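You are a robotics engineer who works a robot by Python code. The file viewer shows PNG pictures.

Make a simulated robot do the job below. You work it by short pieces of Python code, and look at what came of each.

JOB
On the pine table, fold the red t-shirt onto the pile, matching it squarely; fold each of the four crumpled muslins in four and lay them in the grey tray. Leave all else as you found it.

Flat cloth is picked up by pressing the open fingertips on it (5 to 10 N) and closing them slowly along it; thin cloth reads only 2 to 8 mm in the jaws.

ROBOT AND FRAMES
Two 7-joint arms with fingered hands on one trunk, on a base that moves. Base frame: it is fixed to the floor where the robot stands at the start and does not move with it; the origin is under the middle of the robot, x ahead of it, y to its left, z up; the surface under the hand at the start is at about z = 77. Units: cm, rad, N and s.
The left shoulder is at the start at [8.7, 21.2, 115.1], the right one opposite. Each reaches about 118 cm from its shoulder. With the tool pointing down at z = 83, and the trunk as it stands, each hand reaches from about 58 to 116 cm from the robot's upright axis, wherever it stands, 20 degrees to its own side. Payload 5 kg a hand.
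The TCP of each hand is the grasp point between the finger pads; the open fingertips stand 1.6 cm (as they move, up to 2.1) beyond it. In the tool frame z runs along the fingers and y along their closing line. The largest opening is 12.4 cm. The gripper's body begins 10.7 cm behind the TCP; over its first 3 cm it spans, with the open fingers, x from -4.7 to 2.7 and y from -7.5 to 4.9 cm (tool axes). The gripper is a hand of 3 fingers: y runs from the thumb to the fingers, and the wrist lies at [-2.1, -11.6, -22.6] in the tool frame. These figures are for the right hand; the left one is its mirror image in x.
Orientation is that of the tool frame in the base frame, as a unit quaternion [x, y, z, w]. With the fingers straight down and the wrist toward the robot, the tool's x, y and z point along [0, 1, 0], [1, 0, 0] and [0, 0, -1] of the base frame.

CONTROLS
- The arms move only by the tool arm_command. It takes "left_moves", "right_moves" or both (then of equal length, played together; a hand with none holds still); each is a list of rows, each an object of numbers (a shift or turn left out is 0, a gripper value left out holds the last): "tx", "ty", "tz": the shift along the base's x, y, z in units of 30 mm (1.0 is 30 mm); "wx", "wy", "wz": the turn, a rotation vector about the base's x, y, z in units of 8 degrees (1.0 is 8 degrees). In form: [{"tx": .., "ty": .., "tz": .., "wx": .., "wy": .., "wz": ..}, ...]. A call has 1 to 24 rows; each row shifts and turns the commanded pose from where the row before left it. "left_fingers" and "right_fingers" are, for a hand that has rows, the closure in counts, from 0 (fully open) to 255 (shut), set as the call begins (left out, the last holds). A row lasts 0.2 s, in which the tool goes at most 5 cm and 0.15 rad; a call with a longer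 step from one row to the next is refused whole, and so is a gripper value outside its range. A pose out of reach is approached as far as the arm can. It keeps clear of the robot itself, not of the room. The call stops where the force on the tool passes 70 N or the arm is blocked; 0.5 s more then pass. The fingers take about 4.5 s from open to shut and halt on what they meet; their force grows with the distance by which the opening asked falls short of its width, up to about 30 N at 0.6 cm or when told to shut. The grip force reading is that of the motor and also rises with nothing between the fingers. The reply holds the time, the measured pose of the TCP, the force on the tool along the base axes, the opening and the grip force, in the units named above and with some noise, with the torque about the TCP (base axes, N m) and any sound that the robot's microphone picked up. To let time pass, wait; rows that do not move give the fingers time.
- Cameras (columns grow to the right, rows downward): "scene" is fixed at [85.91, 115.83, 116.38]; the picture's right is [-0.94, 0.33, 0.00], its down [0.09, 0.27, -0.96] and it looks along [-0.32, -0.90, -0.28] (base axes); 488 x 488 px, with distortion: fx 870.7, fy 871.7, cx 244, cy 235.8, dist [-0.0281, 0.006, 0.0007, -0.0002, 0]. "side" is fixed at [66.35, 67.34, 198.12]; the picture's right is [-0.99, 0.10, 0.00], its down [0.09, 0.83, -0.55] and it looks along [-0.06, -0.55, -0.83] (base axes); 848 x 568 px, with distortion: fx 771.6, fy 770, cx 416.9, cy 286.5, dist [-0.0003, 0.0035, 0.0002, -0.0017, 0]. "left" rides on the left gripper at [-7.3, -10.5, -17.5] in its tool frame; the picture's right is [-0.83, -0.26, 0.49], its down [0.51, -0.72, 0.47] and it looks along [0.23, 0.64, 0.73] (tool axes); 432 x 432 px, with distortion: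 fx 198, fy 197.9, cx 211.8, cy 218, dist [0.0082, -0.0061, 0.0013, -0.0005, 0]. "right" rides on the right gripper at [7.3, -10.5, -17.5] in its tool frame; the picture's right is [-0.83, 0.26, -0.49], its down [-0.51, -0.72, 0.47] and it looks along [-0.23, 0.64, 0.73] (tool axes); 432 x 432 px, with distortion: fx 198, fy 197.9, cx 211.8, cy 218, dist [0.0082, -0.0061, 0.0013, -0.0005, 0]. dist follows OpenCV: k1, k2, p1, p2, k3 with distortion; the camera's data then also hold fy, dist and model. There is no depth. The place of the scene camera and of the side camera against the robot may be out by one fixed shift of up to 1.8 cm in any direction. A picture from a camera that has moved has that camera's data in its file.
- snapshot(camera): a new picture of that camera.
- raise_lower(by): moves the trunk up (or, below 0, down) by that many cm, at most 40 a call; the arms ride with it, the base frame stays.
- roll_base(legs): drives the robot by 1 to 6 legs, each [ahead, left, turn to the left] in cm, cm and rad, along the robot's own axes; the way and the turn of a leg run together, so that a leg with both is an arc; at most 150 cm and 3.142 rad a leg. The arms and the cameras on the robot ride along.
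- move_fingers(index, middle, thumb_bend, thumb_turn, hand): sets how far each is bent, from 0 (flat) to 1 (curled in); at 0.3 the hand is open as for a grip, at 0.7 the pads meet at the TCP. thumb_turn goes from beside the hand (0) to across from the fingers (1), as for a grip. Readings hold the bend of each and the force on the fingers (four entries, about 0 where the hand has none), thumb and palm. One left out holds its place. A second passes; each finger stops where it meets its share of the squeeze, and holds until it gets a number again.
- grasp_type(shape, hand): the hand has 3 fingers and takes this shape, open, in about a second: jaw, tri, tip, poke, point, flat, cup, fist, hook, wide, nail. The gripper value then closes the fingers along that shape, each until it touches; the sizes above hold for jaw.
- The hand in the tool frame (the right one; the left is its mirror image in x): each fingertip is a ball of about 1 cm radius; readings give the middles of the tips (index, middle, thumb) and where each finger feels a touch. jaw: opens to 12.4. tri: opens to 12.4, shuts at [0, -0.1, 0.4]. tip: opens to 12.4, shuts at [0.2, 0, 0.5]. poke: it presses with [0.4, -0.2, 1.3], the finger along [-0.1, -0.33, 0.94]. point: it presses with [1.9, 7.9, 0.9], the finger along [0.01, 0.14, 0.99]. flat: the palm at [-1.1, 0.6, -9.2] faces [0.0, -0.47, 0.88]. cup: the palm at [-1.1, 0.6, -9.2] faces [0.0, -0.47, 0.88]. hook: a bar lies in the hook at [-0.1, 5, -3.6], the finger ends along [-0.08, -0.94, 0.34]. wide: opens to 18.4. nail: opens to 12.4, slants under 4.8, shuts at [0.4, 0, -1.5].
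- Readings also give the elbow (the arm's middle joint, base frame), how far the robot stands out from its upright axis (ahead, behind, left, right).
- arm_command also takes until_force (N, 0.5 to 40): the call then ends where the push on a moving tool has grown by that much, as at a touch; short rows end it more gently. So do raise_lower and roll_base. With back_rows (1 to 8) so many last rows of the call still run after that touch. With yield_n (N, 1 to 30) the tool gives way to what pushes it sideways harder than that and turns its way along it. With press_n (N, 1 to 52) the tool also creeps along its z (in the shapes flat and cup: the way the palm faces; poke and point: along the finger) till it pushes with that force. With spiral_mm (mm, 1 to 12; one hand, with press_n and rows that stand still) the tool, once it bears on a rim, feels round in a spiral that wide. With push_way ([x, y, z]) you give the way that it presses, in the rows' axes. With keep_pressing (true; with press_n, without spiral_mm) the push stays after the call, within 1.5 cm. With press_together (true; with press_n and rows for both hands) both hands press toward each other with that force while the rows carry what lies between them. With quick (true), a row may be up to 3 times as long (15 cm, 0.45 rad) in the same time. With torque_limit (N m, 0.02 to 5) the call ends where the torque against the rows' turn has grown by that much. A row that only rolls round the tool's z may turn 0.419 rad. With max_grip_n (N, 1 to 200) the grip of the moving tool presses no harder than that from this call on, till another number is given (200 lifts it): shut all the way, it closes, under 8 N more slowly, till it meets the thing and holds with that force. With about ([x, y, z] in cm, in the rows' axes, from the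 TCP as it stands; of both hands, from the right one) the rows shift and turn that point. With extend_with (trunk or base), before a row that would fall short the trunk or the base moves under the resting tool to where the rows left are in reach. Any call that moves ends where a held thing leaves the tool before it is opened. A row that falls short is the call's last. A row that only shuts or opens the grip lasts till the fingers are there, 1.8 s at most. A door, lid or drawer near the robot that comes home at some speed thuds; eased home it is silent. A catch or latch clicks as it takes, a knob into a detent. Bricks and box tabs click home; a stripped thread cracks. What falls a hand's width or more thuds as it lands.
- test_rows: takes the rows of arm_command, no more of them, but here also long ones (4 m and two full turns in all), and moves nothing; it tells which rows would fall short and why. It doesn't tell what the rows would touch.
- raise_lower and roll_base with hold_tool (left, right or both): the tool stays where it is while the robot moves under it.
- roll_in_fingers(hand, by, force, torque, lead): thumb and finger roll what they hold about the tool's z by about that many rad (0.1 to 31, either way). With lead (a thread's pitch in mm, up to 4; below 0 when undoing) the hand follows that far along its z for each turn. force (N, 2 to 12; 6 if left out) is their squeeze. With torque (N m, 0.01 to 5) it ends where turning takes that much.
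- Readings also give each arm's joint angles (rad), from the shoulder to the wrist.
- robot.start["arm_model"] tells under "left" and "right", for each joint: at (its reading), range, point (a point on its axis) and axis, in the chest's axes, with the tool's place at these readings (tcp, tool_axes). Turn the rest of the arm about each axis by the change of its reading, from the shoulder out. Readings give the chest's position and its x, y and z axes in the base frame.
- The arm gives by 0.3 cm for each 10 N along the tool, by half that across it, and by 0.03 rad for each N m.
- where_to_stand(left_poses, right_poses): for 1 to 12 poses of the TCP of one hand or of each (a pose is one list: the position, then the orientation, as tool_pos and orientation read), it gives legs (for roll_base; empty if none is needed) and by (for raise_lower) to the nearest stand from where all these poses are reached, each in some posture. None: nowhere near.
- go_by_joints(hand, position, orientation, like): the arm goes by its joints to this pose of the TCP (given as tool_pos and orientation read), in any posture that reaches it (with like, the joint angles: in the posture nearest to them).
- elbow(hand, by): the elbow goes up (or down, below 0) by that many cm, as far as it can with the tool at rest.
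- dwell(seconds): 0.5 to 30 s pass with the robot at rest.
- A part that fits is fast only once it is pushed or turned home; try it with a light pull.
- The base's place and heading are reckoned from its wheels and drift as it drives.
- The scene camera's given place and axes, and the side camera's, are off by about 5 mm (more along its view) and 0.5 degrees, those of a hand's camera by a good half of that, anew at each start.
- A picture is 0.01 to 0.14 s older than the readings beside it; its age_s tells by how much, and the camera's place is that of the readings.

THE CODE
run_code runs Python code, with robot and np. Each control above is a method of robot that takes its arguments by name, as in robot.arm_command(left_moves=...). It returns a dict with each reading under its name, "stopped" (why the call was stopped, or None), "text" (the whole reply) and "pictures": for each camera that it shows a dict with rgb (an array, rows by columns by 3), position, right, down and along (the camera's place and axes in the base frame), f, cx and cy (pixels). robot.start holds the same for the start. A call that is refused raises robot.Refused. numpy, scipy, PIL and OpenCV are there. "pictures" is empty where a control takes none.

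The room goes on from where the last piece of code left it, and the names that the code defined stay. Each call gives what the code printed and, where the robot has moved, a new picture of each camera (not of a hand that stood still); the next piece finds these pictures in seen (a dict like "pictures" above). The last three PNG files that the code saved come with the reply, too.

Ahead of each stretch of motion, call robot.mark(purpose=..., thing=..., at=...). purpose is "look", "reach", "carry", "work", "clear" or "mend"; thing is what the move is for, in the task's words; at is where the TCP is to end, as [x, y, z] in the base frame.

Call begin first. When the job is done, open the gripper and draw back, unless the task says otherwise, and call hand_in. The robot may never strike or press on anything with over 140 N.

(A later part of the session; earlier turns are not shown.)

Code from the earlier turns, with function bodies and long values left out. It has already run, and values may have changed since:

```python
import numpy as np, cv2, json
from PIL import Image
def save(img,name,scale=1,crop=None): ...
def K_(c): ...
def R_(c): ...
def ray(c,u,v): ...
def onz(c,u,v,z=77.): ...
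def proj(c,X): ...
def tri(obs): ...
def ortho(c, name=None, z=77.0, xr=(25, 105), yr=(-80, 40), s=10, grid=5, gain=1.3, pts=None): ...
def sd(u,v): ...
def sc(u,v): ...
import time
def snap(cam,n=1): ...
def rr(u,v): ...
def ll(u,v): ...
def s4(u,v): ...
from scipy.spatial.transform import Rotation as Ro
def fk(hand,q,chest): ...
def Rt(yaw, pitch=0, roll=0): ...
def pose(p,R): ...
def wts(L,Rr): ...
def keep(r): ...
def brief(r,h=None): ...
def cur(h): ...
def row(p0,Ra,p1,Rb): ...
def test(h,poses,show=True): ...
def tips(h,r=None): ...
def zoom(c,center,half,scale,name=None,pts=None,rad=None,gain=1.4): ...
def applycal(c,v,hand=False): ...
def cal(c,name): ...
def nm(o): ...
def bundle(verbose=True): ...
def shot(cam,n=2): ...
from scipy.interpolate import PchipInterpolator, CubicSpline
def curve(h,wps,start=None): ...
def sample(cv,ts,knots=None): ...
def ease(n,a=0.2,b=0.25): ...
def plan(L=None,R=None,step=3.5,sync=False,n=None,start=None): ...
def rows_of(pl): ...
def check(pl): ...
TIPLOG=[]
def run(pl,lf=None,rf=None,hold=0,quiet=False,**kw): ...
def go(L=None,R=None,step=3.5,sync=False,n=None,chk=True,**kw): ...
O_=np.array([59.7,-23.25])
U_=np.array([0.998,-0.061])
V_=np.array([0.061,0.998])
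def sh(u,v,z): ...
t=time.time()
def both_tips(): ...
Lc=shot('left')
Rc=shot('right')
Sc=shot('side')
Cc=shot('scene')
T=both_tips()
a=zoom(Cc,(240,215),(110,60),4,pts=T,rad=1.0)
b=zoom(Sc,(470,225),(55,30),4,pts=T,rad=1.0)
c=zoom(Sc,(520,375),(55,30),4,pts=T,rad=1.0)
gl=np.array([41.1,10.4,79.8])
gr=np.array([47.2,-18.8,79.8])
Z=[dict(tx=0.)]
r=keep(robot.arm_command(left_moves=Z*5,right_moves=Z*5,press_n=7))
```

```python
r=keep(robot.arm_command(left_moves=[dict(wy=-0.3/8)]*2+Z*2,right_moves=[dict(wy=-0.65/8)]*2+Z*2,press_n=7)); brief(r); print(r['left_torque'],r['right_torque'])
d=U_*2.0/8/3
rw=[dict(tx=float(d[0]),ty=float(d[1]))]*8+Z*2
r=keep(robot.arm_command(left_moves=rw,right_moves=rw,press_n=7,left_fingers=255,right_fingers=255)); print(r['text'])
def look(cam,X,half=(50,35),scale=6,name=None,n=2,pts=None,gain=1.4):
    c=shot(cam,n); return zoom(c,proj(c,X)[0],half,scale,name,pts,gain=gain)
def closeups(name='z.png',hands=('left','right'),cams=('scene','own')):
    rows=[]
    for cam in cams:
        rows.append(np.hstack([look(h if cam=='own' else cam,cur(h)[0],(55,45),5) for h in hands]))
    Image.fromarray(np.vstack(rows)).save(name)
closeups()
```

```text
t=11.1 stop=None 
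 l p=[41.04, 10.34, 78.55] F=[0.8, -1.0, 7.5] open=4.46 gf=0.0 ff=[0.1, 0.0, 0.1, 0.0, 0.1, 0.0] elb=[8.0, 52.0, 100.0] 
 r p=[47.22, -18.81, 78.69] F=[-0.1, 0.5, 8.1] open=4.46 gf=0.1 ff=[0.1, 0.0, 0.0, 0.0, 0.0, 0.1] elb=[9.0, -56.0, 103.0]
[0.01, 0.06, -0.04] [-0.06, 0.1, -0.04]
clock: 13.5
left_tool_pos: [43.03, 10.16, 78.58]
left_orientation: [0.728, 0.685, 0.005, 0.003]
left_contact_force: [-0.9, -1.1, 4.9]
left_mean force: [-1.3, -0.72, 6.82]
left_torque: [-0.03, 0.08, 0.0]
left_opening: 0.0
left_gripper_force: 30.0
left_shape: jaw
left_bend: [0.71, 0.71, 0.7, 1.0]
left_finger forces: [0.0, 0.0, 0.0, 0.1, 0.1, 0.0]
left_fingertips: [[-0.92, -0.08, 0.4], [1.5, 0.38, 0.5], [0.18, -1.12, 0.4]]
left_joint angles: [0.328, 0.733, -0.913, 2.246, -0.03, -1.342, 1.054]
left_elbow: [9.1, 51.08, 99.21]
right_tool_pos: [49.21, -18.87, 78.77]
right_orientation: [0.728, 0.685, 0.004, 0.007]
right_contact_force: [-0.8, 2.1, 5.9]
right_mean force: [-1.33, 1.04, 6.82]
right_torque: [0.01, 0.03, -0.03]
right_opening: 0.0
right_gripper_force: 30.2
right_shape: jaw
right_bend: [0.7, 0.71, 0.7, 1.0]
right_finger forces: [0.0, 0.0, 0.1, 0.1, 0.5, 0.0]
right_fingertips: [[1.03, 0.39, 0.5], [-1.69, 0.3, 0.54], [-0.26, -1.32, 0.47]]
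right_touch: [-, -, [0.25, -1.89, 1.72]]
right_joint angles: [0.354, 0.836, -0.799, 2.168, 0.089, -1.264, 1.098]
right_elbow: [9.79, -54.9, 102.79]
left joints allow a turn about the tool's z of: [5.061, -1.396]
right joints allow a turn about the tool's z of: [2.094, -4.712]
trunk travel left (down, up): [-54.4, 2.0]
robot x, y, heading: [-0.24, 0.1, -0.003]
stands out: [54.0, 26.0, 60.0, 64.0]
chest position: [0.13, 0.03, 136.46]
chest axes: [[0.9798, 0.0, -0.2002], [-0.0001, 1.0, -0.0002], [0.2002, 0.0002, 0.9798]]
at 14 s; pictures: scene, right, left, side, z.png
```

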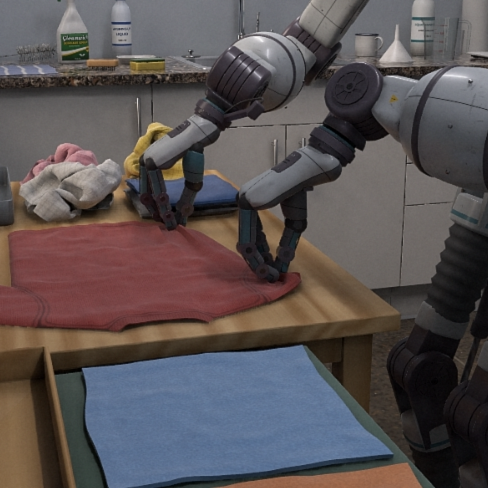

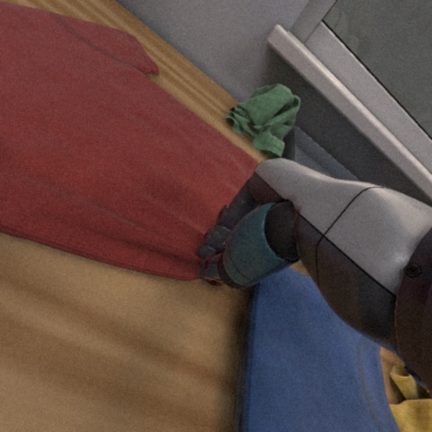

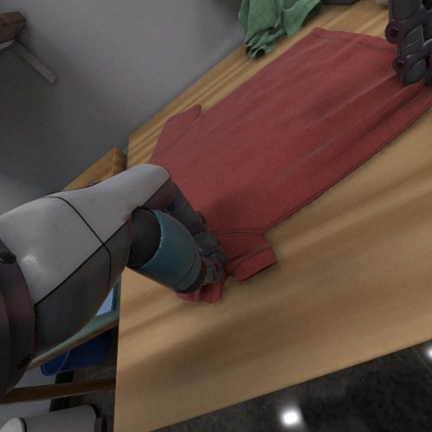

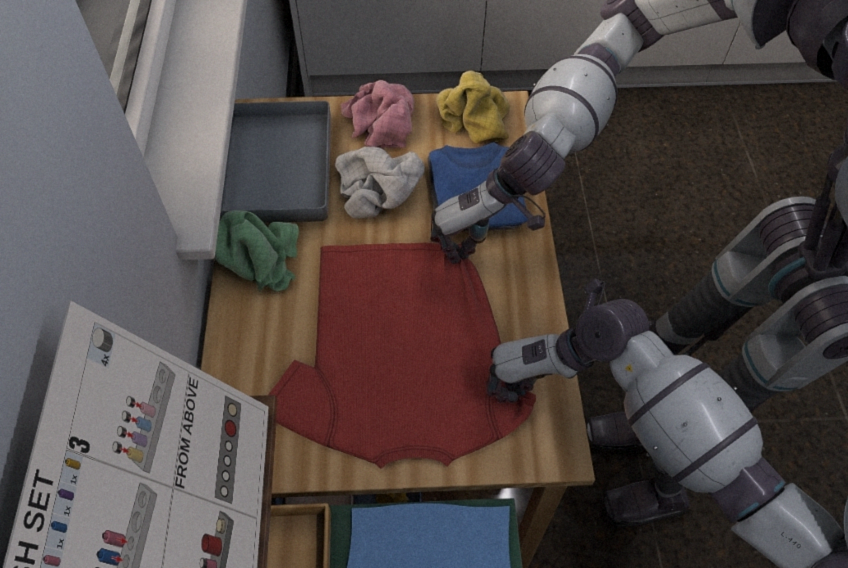

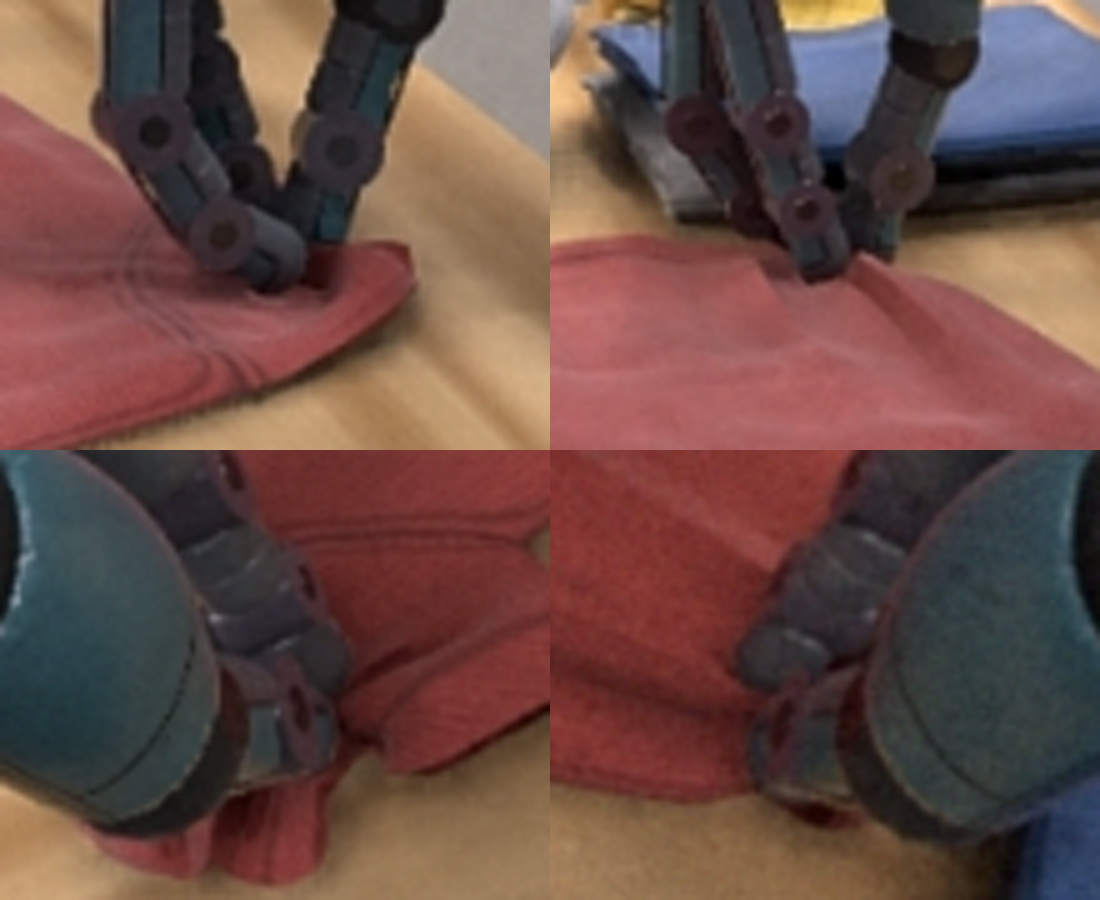

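```python
Sc=shot('side',3)
ortho(Sc,'o1.png',z=77.3,xr=(30,92),yr=(-30,28),s=16,pts=both_tips())
print(tips('left'),tips('right'))
```

```text
[[42.89878671  9.24756529 78.17621049]
 [43.50615535 11.63534834 78.0890587 ]
 [41.92764566 10.40877933 78.16802457]] [[ 49.66960499 -17.86797319  78.27229977]
 [ 49.41492506 -20.57763506  78.24114443]
 [ 47.88403473 -19.05151626  78.28033895]]
at 14 s; pictures: o1.png
```

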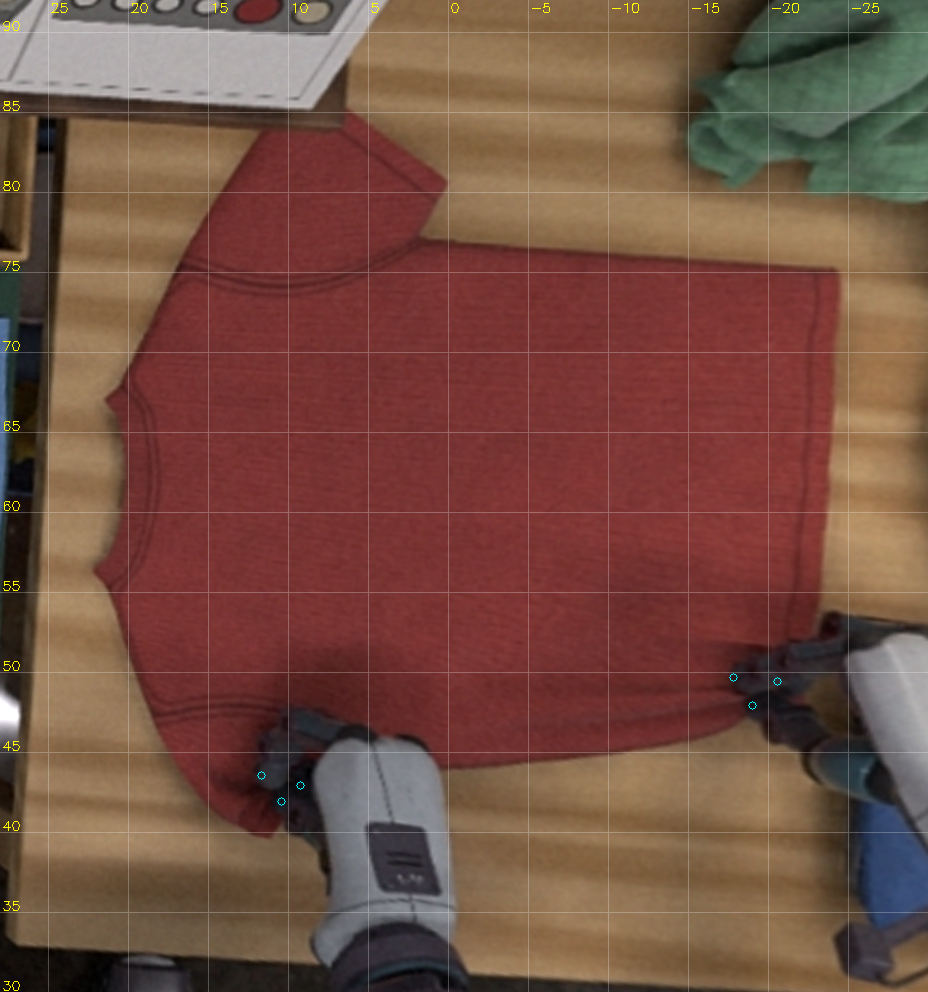

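```python
def setframe(O,ang):
    global O_,U_,V_
    a=np.radians(ang); O_=np.array(O,float); U_=np.array([np.cos(a),-np.sin(a)]); V_=np.array([np.sin(a),np.cos(a)])
def uv(p): d=np.array(p[:2])-O_; return np.array([d@U_,d@V_]).round(2)
setframe((58.55,-23.2),3.94)
print(uv(cur('left')[0]),uv(cur('right')[0]))
robot.mark(purpose='work',thing='red t-shirt (fold near side in)',at=sh(1,32.4,81).tolist())
r=go(L=[sh(-15.5,32.4,82.5),(sh(-8.5,32.4,86.8),Rt(-4,-10))],R=[sh(-9.2,3.7,80.0),(sh(-7.8,3.7,81.5),Rt(-4,-10))],step=1.6,sync=True,hold=1)
closeups()
```

```text
[-17.78  32.21] [-9.62  3.68]
t=16.7 stop=None 
 l p=[52.35, 9.76, 86.55] F=[-0.2, -0.3, -0.3] open=0.00 gf=29.9 ff=[0.0, 0.0, 0.1, 0.0, 0.0, 0.0] elb=[20.0, 47.0, 100.0] 
 r p=[51.05, -19.04, 81.25] F=[-0.6, 0.6, 0.1] open=0.00 gf=30.0 ff=[0.1, 0.0, 0.0, 0.1, 0.0, 0.1] elb=[14.0, -54.0, 103.0]
at 17 s; pictures: scene, right, left, side, z.png
```

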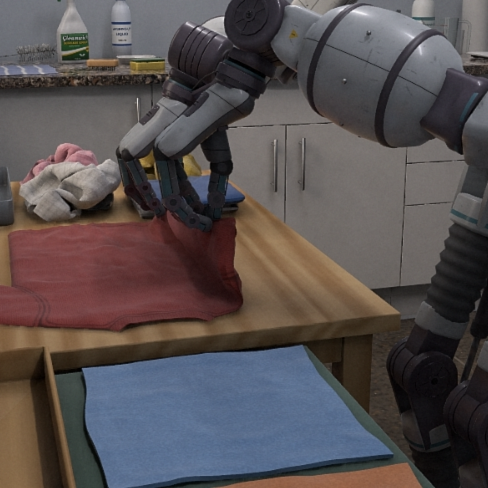

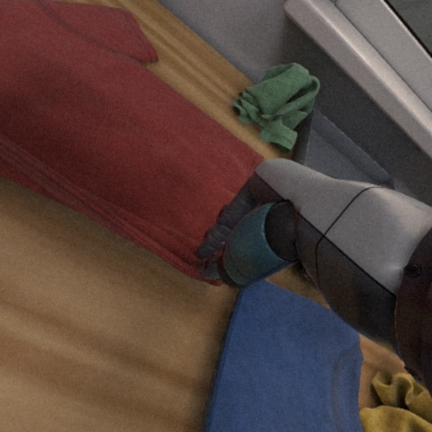

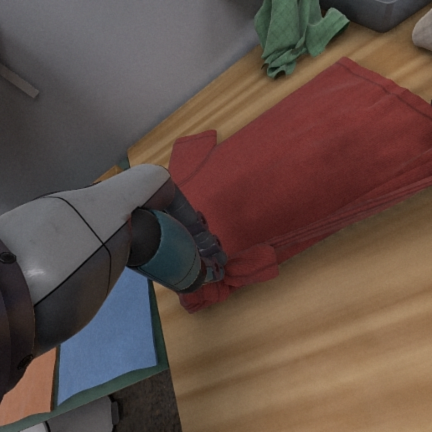

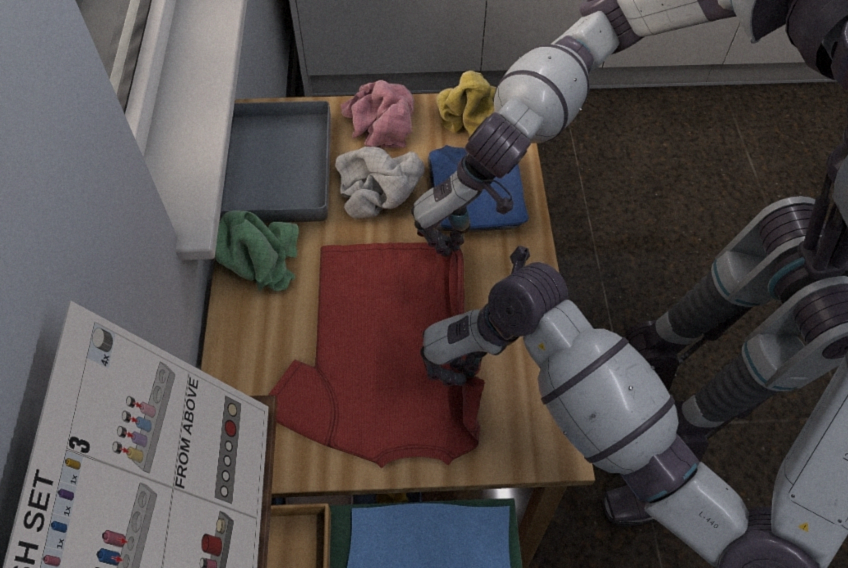

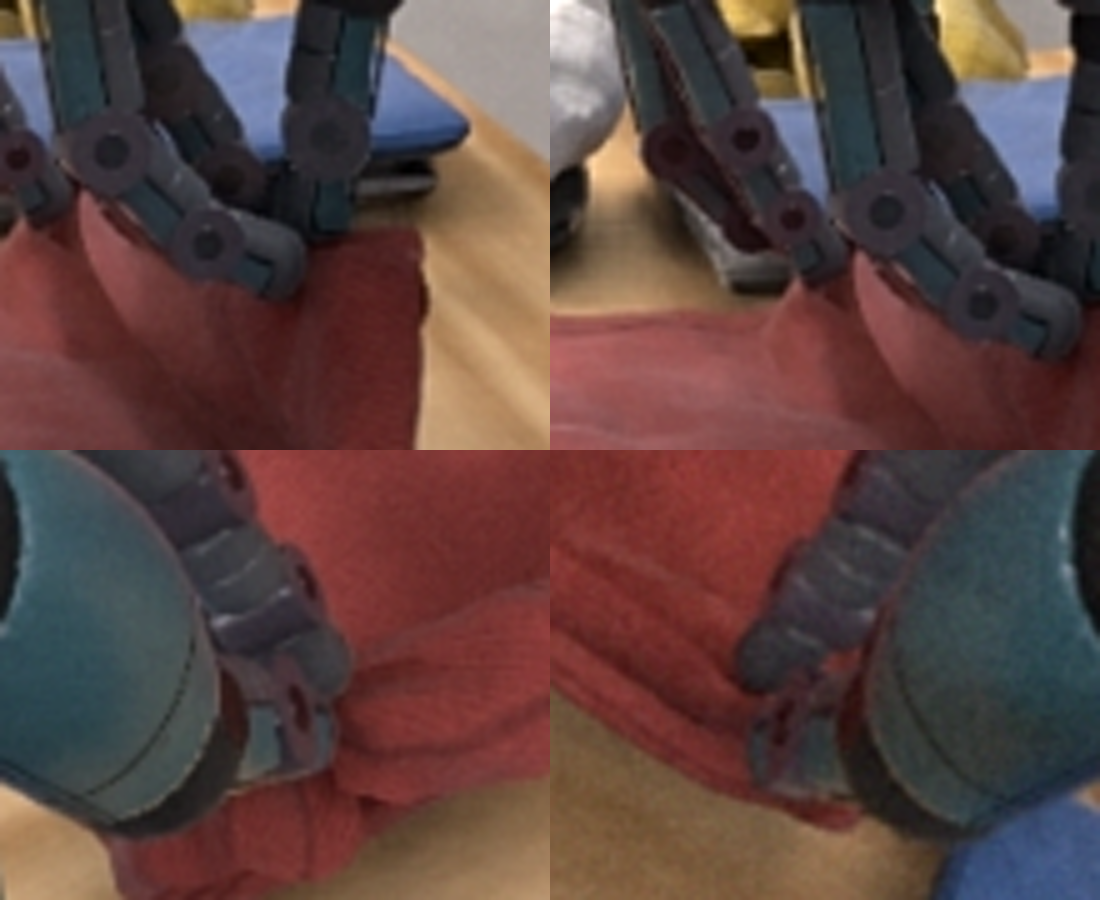

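```python
Sc=shot('side',3);Cc=shot('scene',3);Lc=shot('left',3);Rc=shot('right',3)
zoom(Cc,(170,260),(110,80),5,'z1.png')
a=zoom(Lc,(290,230),(140,100),3); b=zoom(Rc,(140,220),(140,100),3)
Image.fromarray(np.hstack([a,b])).save('z2.png')
```

```text
z1.png origin 60 180 scale 5
at 17 s; pictures: z1.png, z2.png
```

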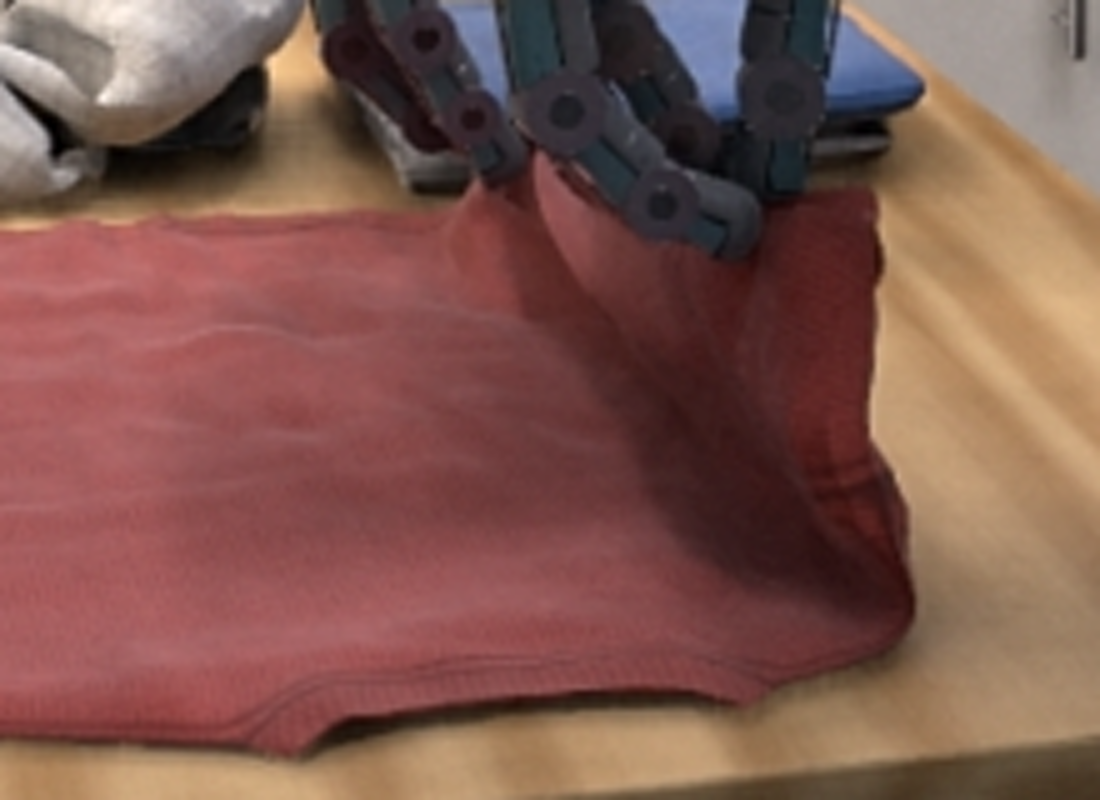

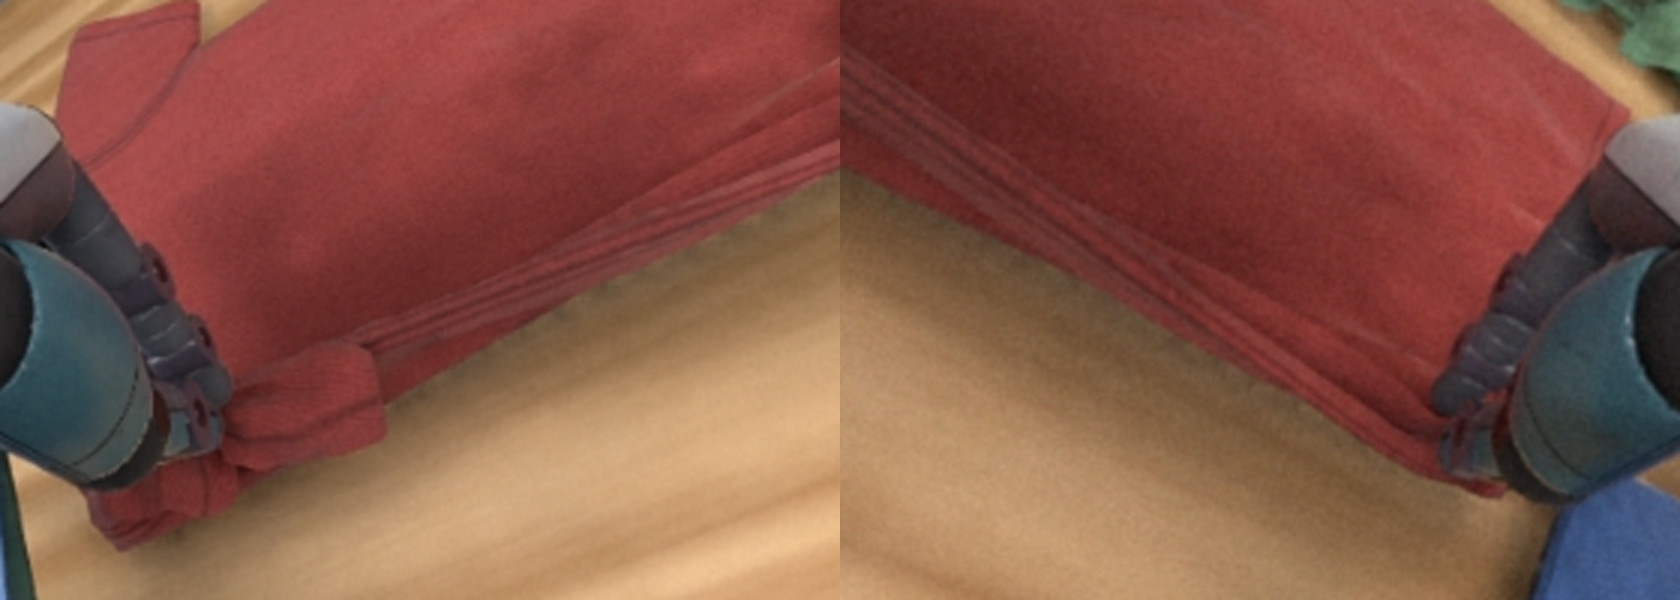

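```python
r=go(L=[sh(-4,32.4,85.0),(sh(-0.6,32.4,81.2),Rt(-4,-40))],R=[sh(-7.2,3.6,81.4),(sh(-6.8,3.5,81.0),Rt(-4,-40))],step=1.6,sync=True,hold=1)
Cc=shot('scene',2); zoom(Cc,(150,260),(110,80),5,'z1.png')
```

```text
t=19.1 stop=None 
 l p=[60.14, 9.13, 81.22] F=[-0.3, -0.4, 0.0] open=0.00 gf=29.8 ff=[0.0, 0.0, 0.1, 0.0, 0.1, 0.0] elb=[31.0, 38.0, 102.0] 
 r p=[51.97, -19.28, 81.0] F=[0.0, 0.7, -0.1] open=0.00 gf=30.0 ff=[0.0, 0.0, 0.0, 0.0, 0.1, 0.0] elb=[23.0, -49.0, 103.0]
z1.png origin 40 180 scale 5
at 20 s; pictures: scene, right, left, side, z1.png
```

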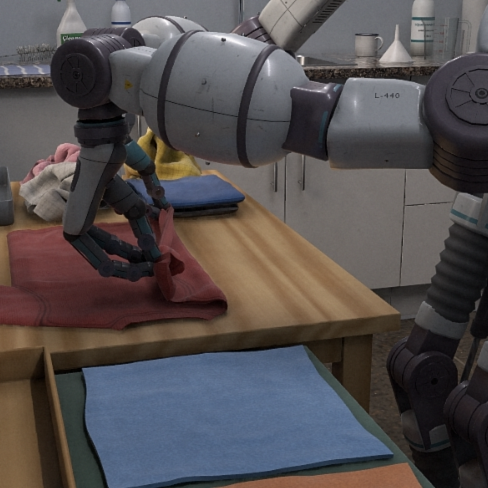

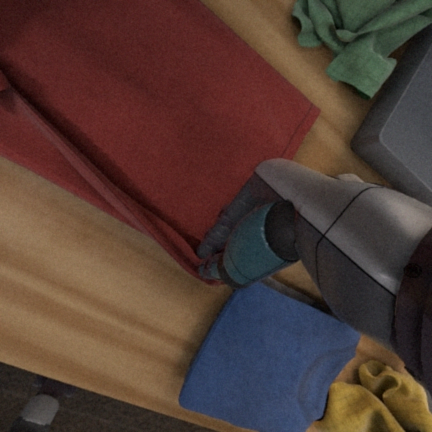

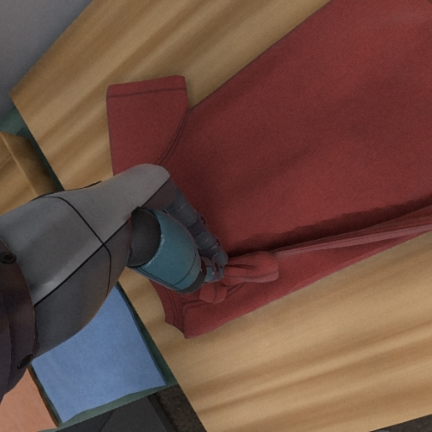

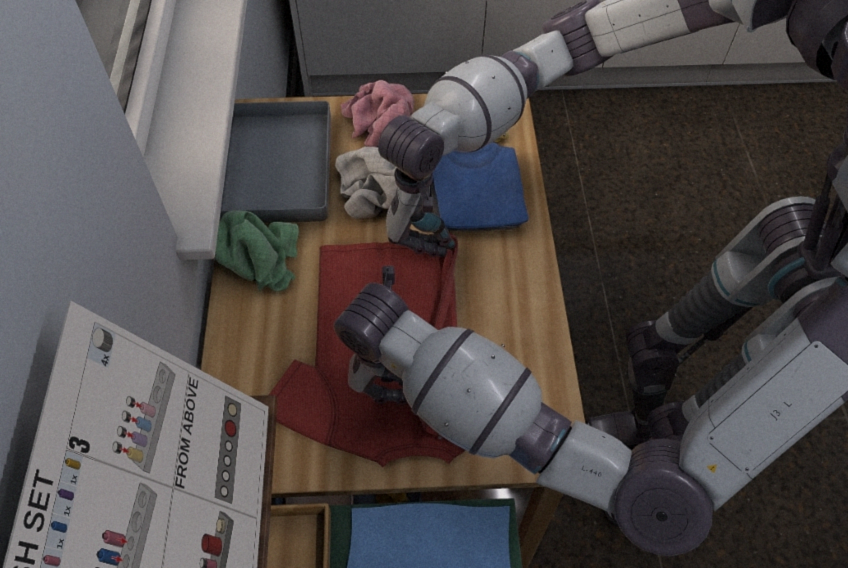

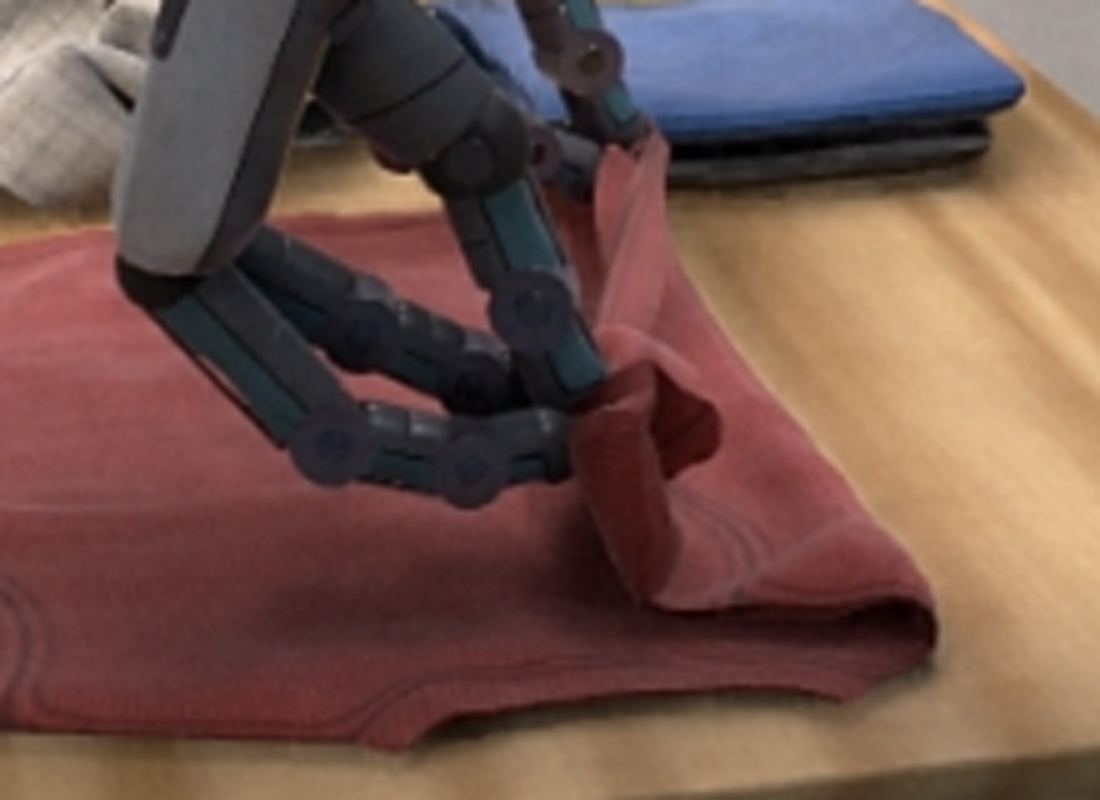

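```python
def shirtmap(c,name,z=77.7,lines=(-8.75,0,8.75),xr=(40,90),yr=(-28,26),s=16):
    im=ortho(c,None,z=z,xr=xr,yr=yr,s=s,grid=5)
    for u in lines:
        a=sh(u,-2,0);b=sh(u,47,0)
        cv2.line(im,(int((yr[1]-a[1])*s),int((xr[1]-a[0])*s)),(int((yr[1]-b[1])*s),int((xr[1]-b[0])*s)),(0,255,255),1)
    if name: Image.fromarray(im).save(name)
    return im
a=shirtmap(shot('side'),None,xr=(42,70));b=shirtmap(shot('left'),None,xr=(42,70));c=shirtmap(shot('right'),None,xr=(42,70))
Image.fromarray(np.vstack([a,b,c])).save('o1.png')
```

```text
at 20 s; pictures: o1.png
```

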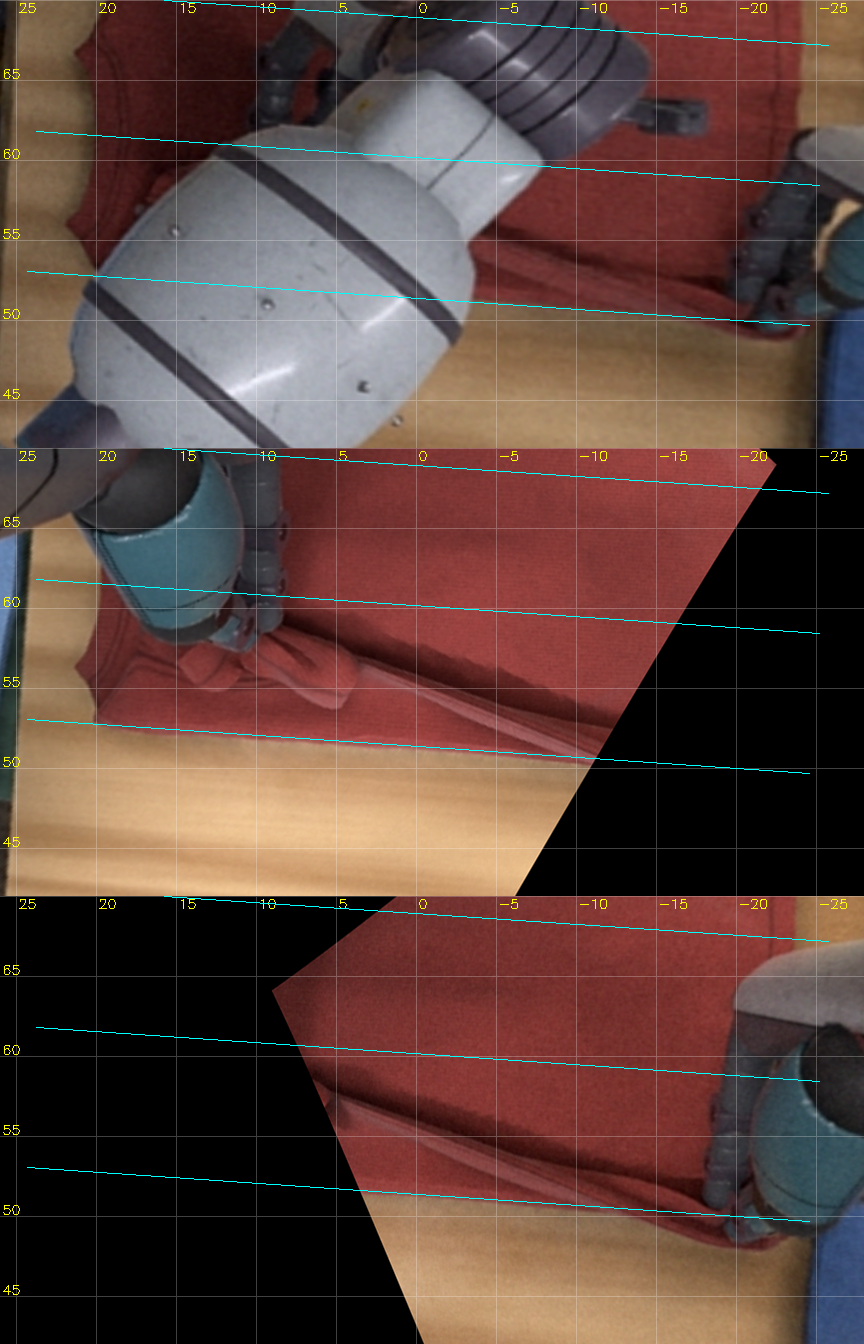

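```python
r=go(L=[(sh(1.5,32.4,81.4),Rt(-4,-30))],R=[(sh(-4.5,3.5,81.0),Rt(-4,-28))],n=8,sync=True,hold=1,lf=195,rf=195,chk=False)
Cc=shot('scene',2); zoom(Cc,(150,260),(110,80),5,'z1.png')
print(r['left_fingertips'],r['right_fingertips'])
```

```text
t=22.0 stop=None 
 l p=[62.31, 9.07, 81.35] F=[-0.3, 0.3, 0.2] open=2.84 gf=0.0 ff=[0.0, 0.0, 0.1, 0.1, 0.0, 0.0] elb=[30.0, 39.0, 101.0] 
 r p=[54.29, -19.42, 80.95] F=[-0.1, -0.2, 0.1] open=3.10 gf=0.1 ff=[0.0, 0.1, 0.0, 0.1, 0.1, 0.1] elb=[21.0, -51.0, 103.0]
z1.png origin 40 180 scale 5
[[-0.87, 2.44, 0.41], [1.42, 2.52, 0.48], [0.01, -2.6, 0.34]] [[0.84, 2.41, 0.48], [-1.5, 2.43, 0.48], [0.01, -2.58, 0.37]]
at 22 s; pictures: scene, right, left, side, z1.png
```

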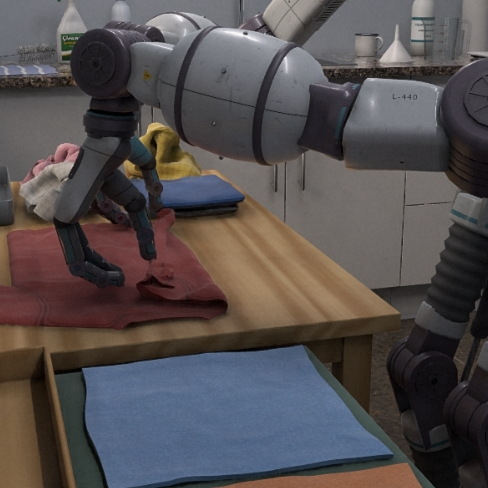

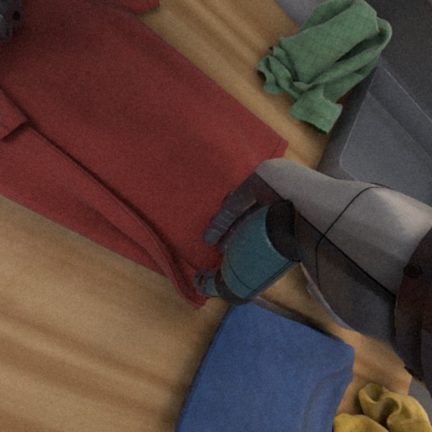

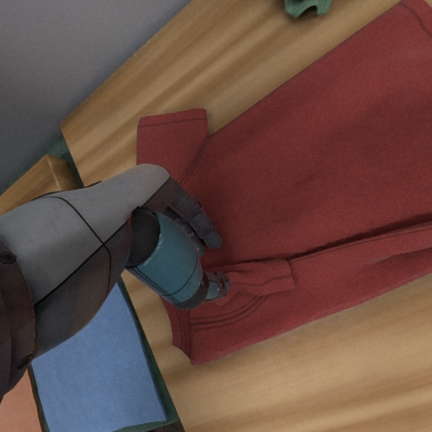

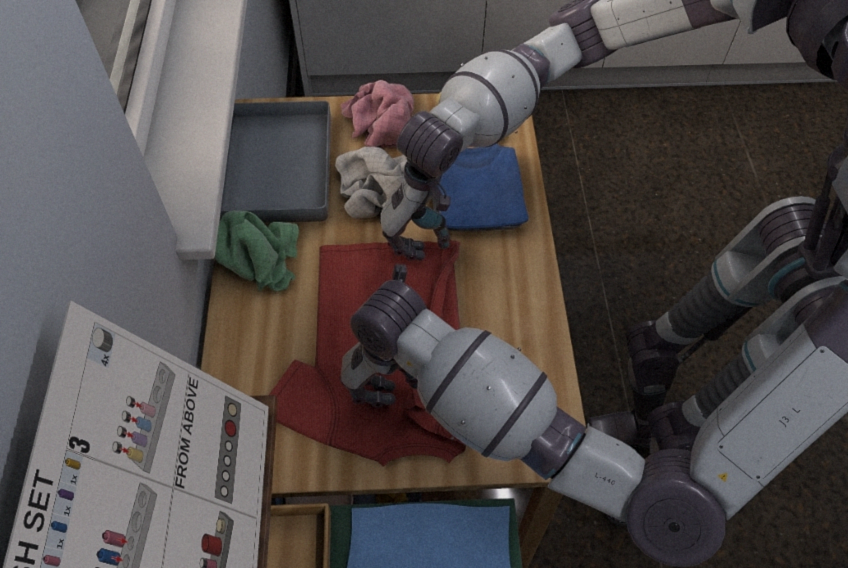

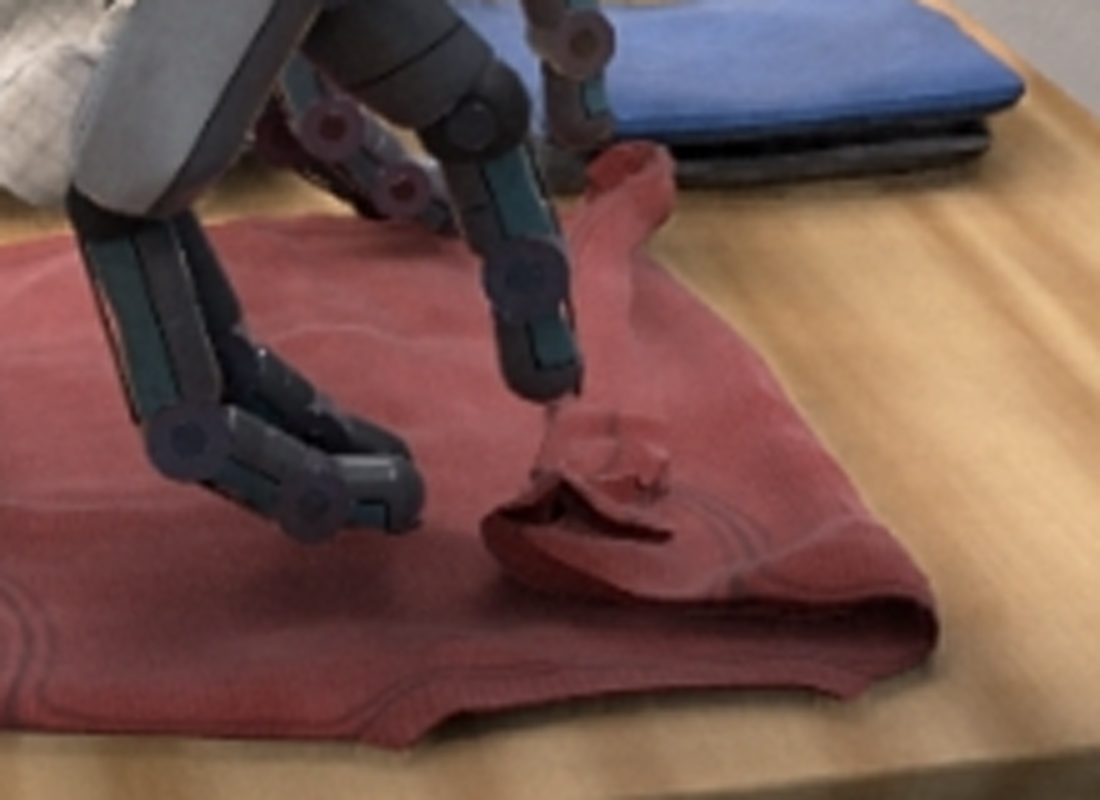

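```python
Lc=shot('left',4);Rc=shot('right',4);Sc=shot('side',4);Cc=shot('scene',4)
zoom(Rc,(130,230),(130,110),4.5,'z1.png',gain=1.8)
zoom(Lc,(290,280),(140,90),4,'z2.png',gain=1.6)
a=zoom(Sc,(440,270),(35,45),7,gain=1.8); b=zoom(Cc,(160,235),(35,45),7,gain=1.6)
Image.fromarray(np.hstack([a,b])).save('z3.png')
```

```text
z1.png origin 0 120 scale 4.5
z2.png origin 150 190 scale 4
at 22 s; pictures: z1.png, z2.png, z3.png
```

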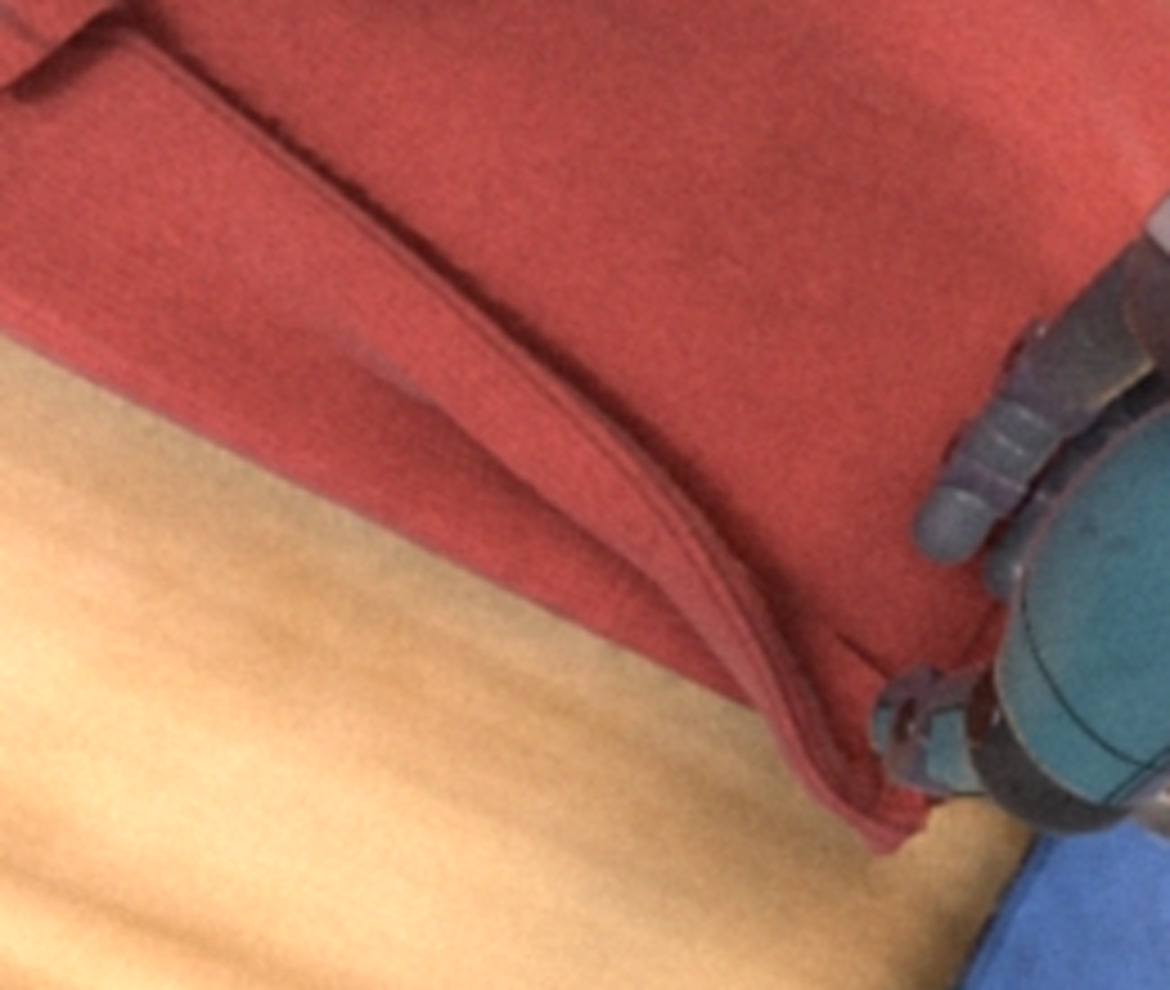

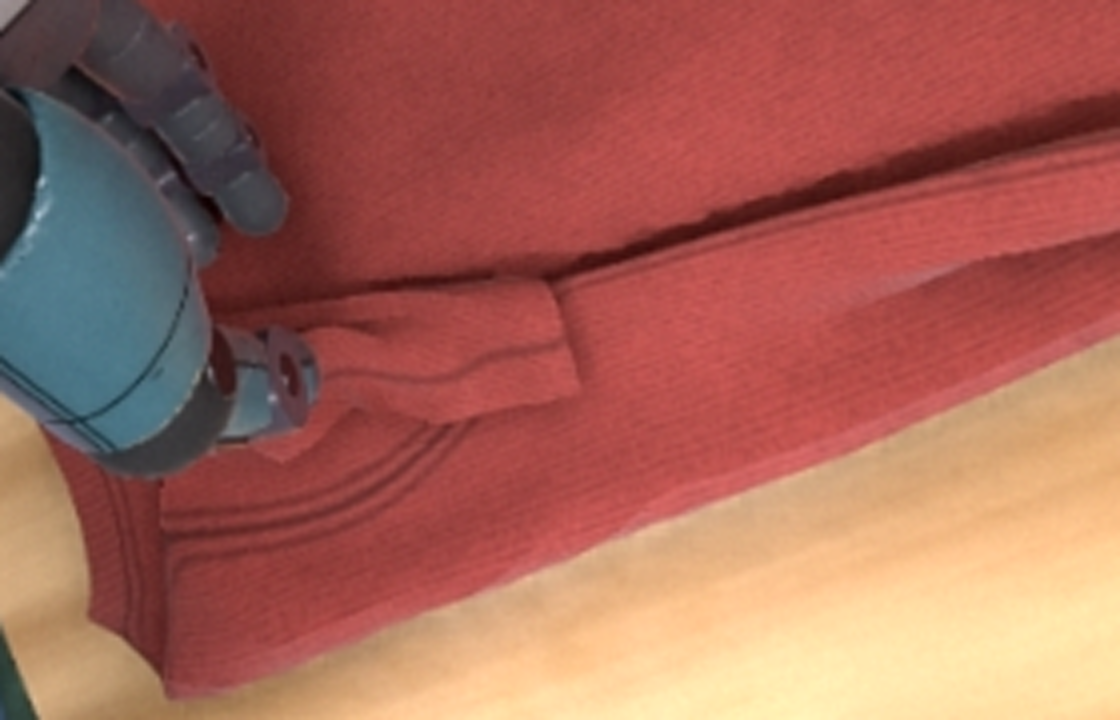

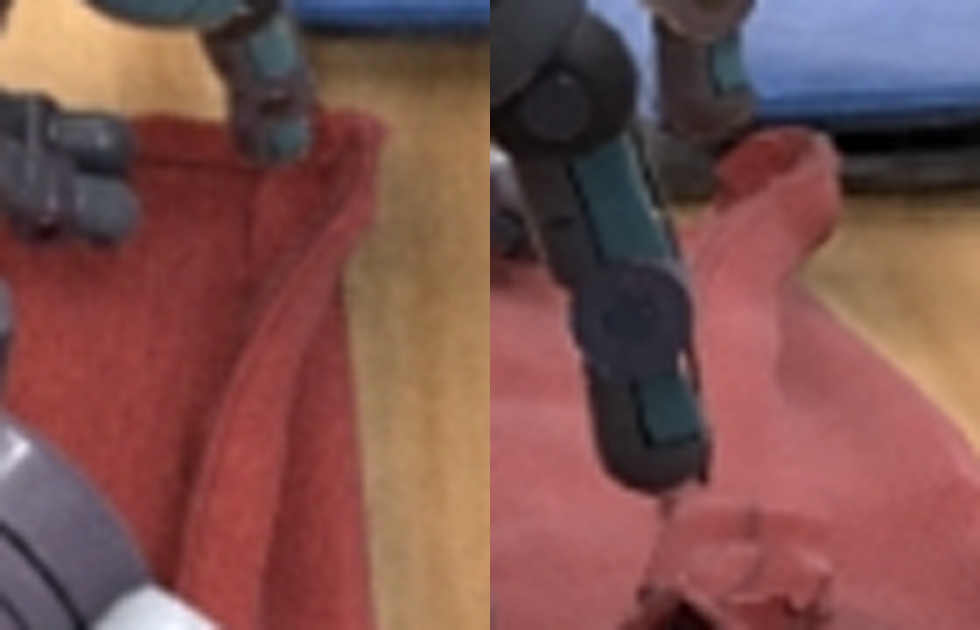

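```python
def zp(c,org,scale,u,v): return (c,org[0]+(u+.5)/scale-.5,org[1]+(v+.5)/scale-.5)
X,e=tri([zp(Rc,(0,120),4.5,882,852),zp(Sc,(405,225),7,385,125),zp(Cc,(125,190),7,345,145)]); print('hem corner',X,e,uv(X))
X,e=tri([zp(Lc,(150,190),4,285,460),zp(Cc,(40,180),5,665,460)]); print('sleeve hem pt',X,e,uv(X))
X,e=tri([zp(Lc,(150,190),4,580,388),zp(Rc,(0,120),4.5,10,92)]); print('sleeve low tip',X,e,uv(X))
X,e=tri([zp(Lc,(150,190),4,550,283),zp(Rc,(0,120),4.5,120,5)]); print('sleeve fold at armpit',X,e,uv(X))
X,e=tri([zp(Lc,(150,190),4,170,697),zp(Cc,(40,180),5,935,640)]); print('crease collar end',X,e,uv(X))
for y in (11,12,13):
    o=zp(Cc,(40,180),5,668,537); d=ray(*o); X=Cc['position']+d*(y-Cc['position'][1])/d[1]; print('outer tip if y',y,X.round(1),uv(X))
    o=zp(Cc,(40,180),5,565,478); d=ray(*o); X=Cc['position']+d*(y-Cc['position'][1])/d[1]; print('   peak',X.round(1),uv(X))
print(tips('left').round(1),tips('right').round(1))
zoom(Cc,(165,278),(45,35),10,'z1.png',gain=1.7)
a=shirtmap(Lc,'o1.png',z=79,xr=(45,70),yr=(-10,25),s=24)
```

```text
hem corner [ 48.58 -20.29  80.05] [0.16 0.17 0.08] [-10.15   2.22]
sleeve hem pt [57.68 11.33 80.18] [0.14 0.14] [-3.24 34.39]
sleeve low tip [55.41  3.34 78.28] [0.19 0.19] [-4.96 26.26]
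sleeve fold at armpit [58.13  2.43 78.63] [0.05 0.05] [-2.18 25.54]
crease collar end [53.   19.83 77.78] [0.08 0.08] [-8.49 42.55]
outer tip if y 11 [57.4 11.  78. ] [-3.49 34.04]
   peak [60.1 11.  79.9] [-0.8  34.23]
outer tip if y 12 [57.7 12.  78.3] [-3.29 35.06]
   peak [60.4 12.  80.2] [-0.62 35.24]
outer tip if y 13 [57.9 13.  78.7] [-3.09 36.07]
   peak [60.6 13.  80.6] [-0.45 36.25]
[[64.2  8.1 79.8]
 [64.3 10.4 79.7]
 [59.9  9.2 82.3]] [[ 56.2 -18.7  79.4]
 [ 56.1 -21.   79.4]
 [ 51.8 -19.3  81.8]]
z1.png origin 120 243 scale 10
at 22 s; pictures: z1.png, o1.png
```

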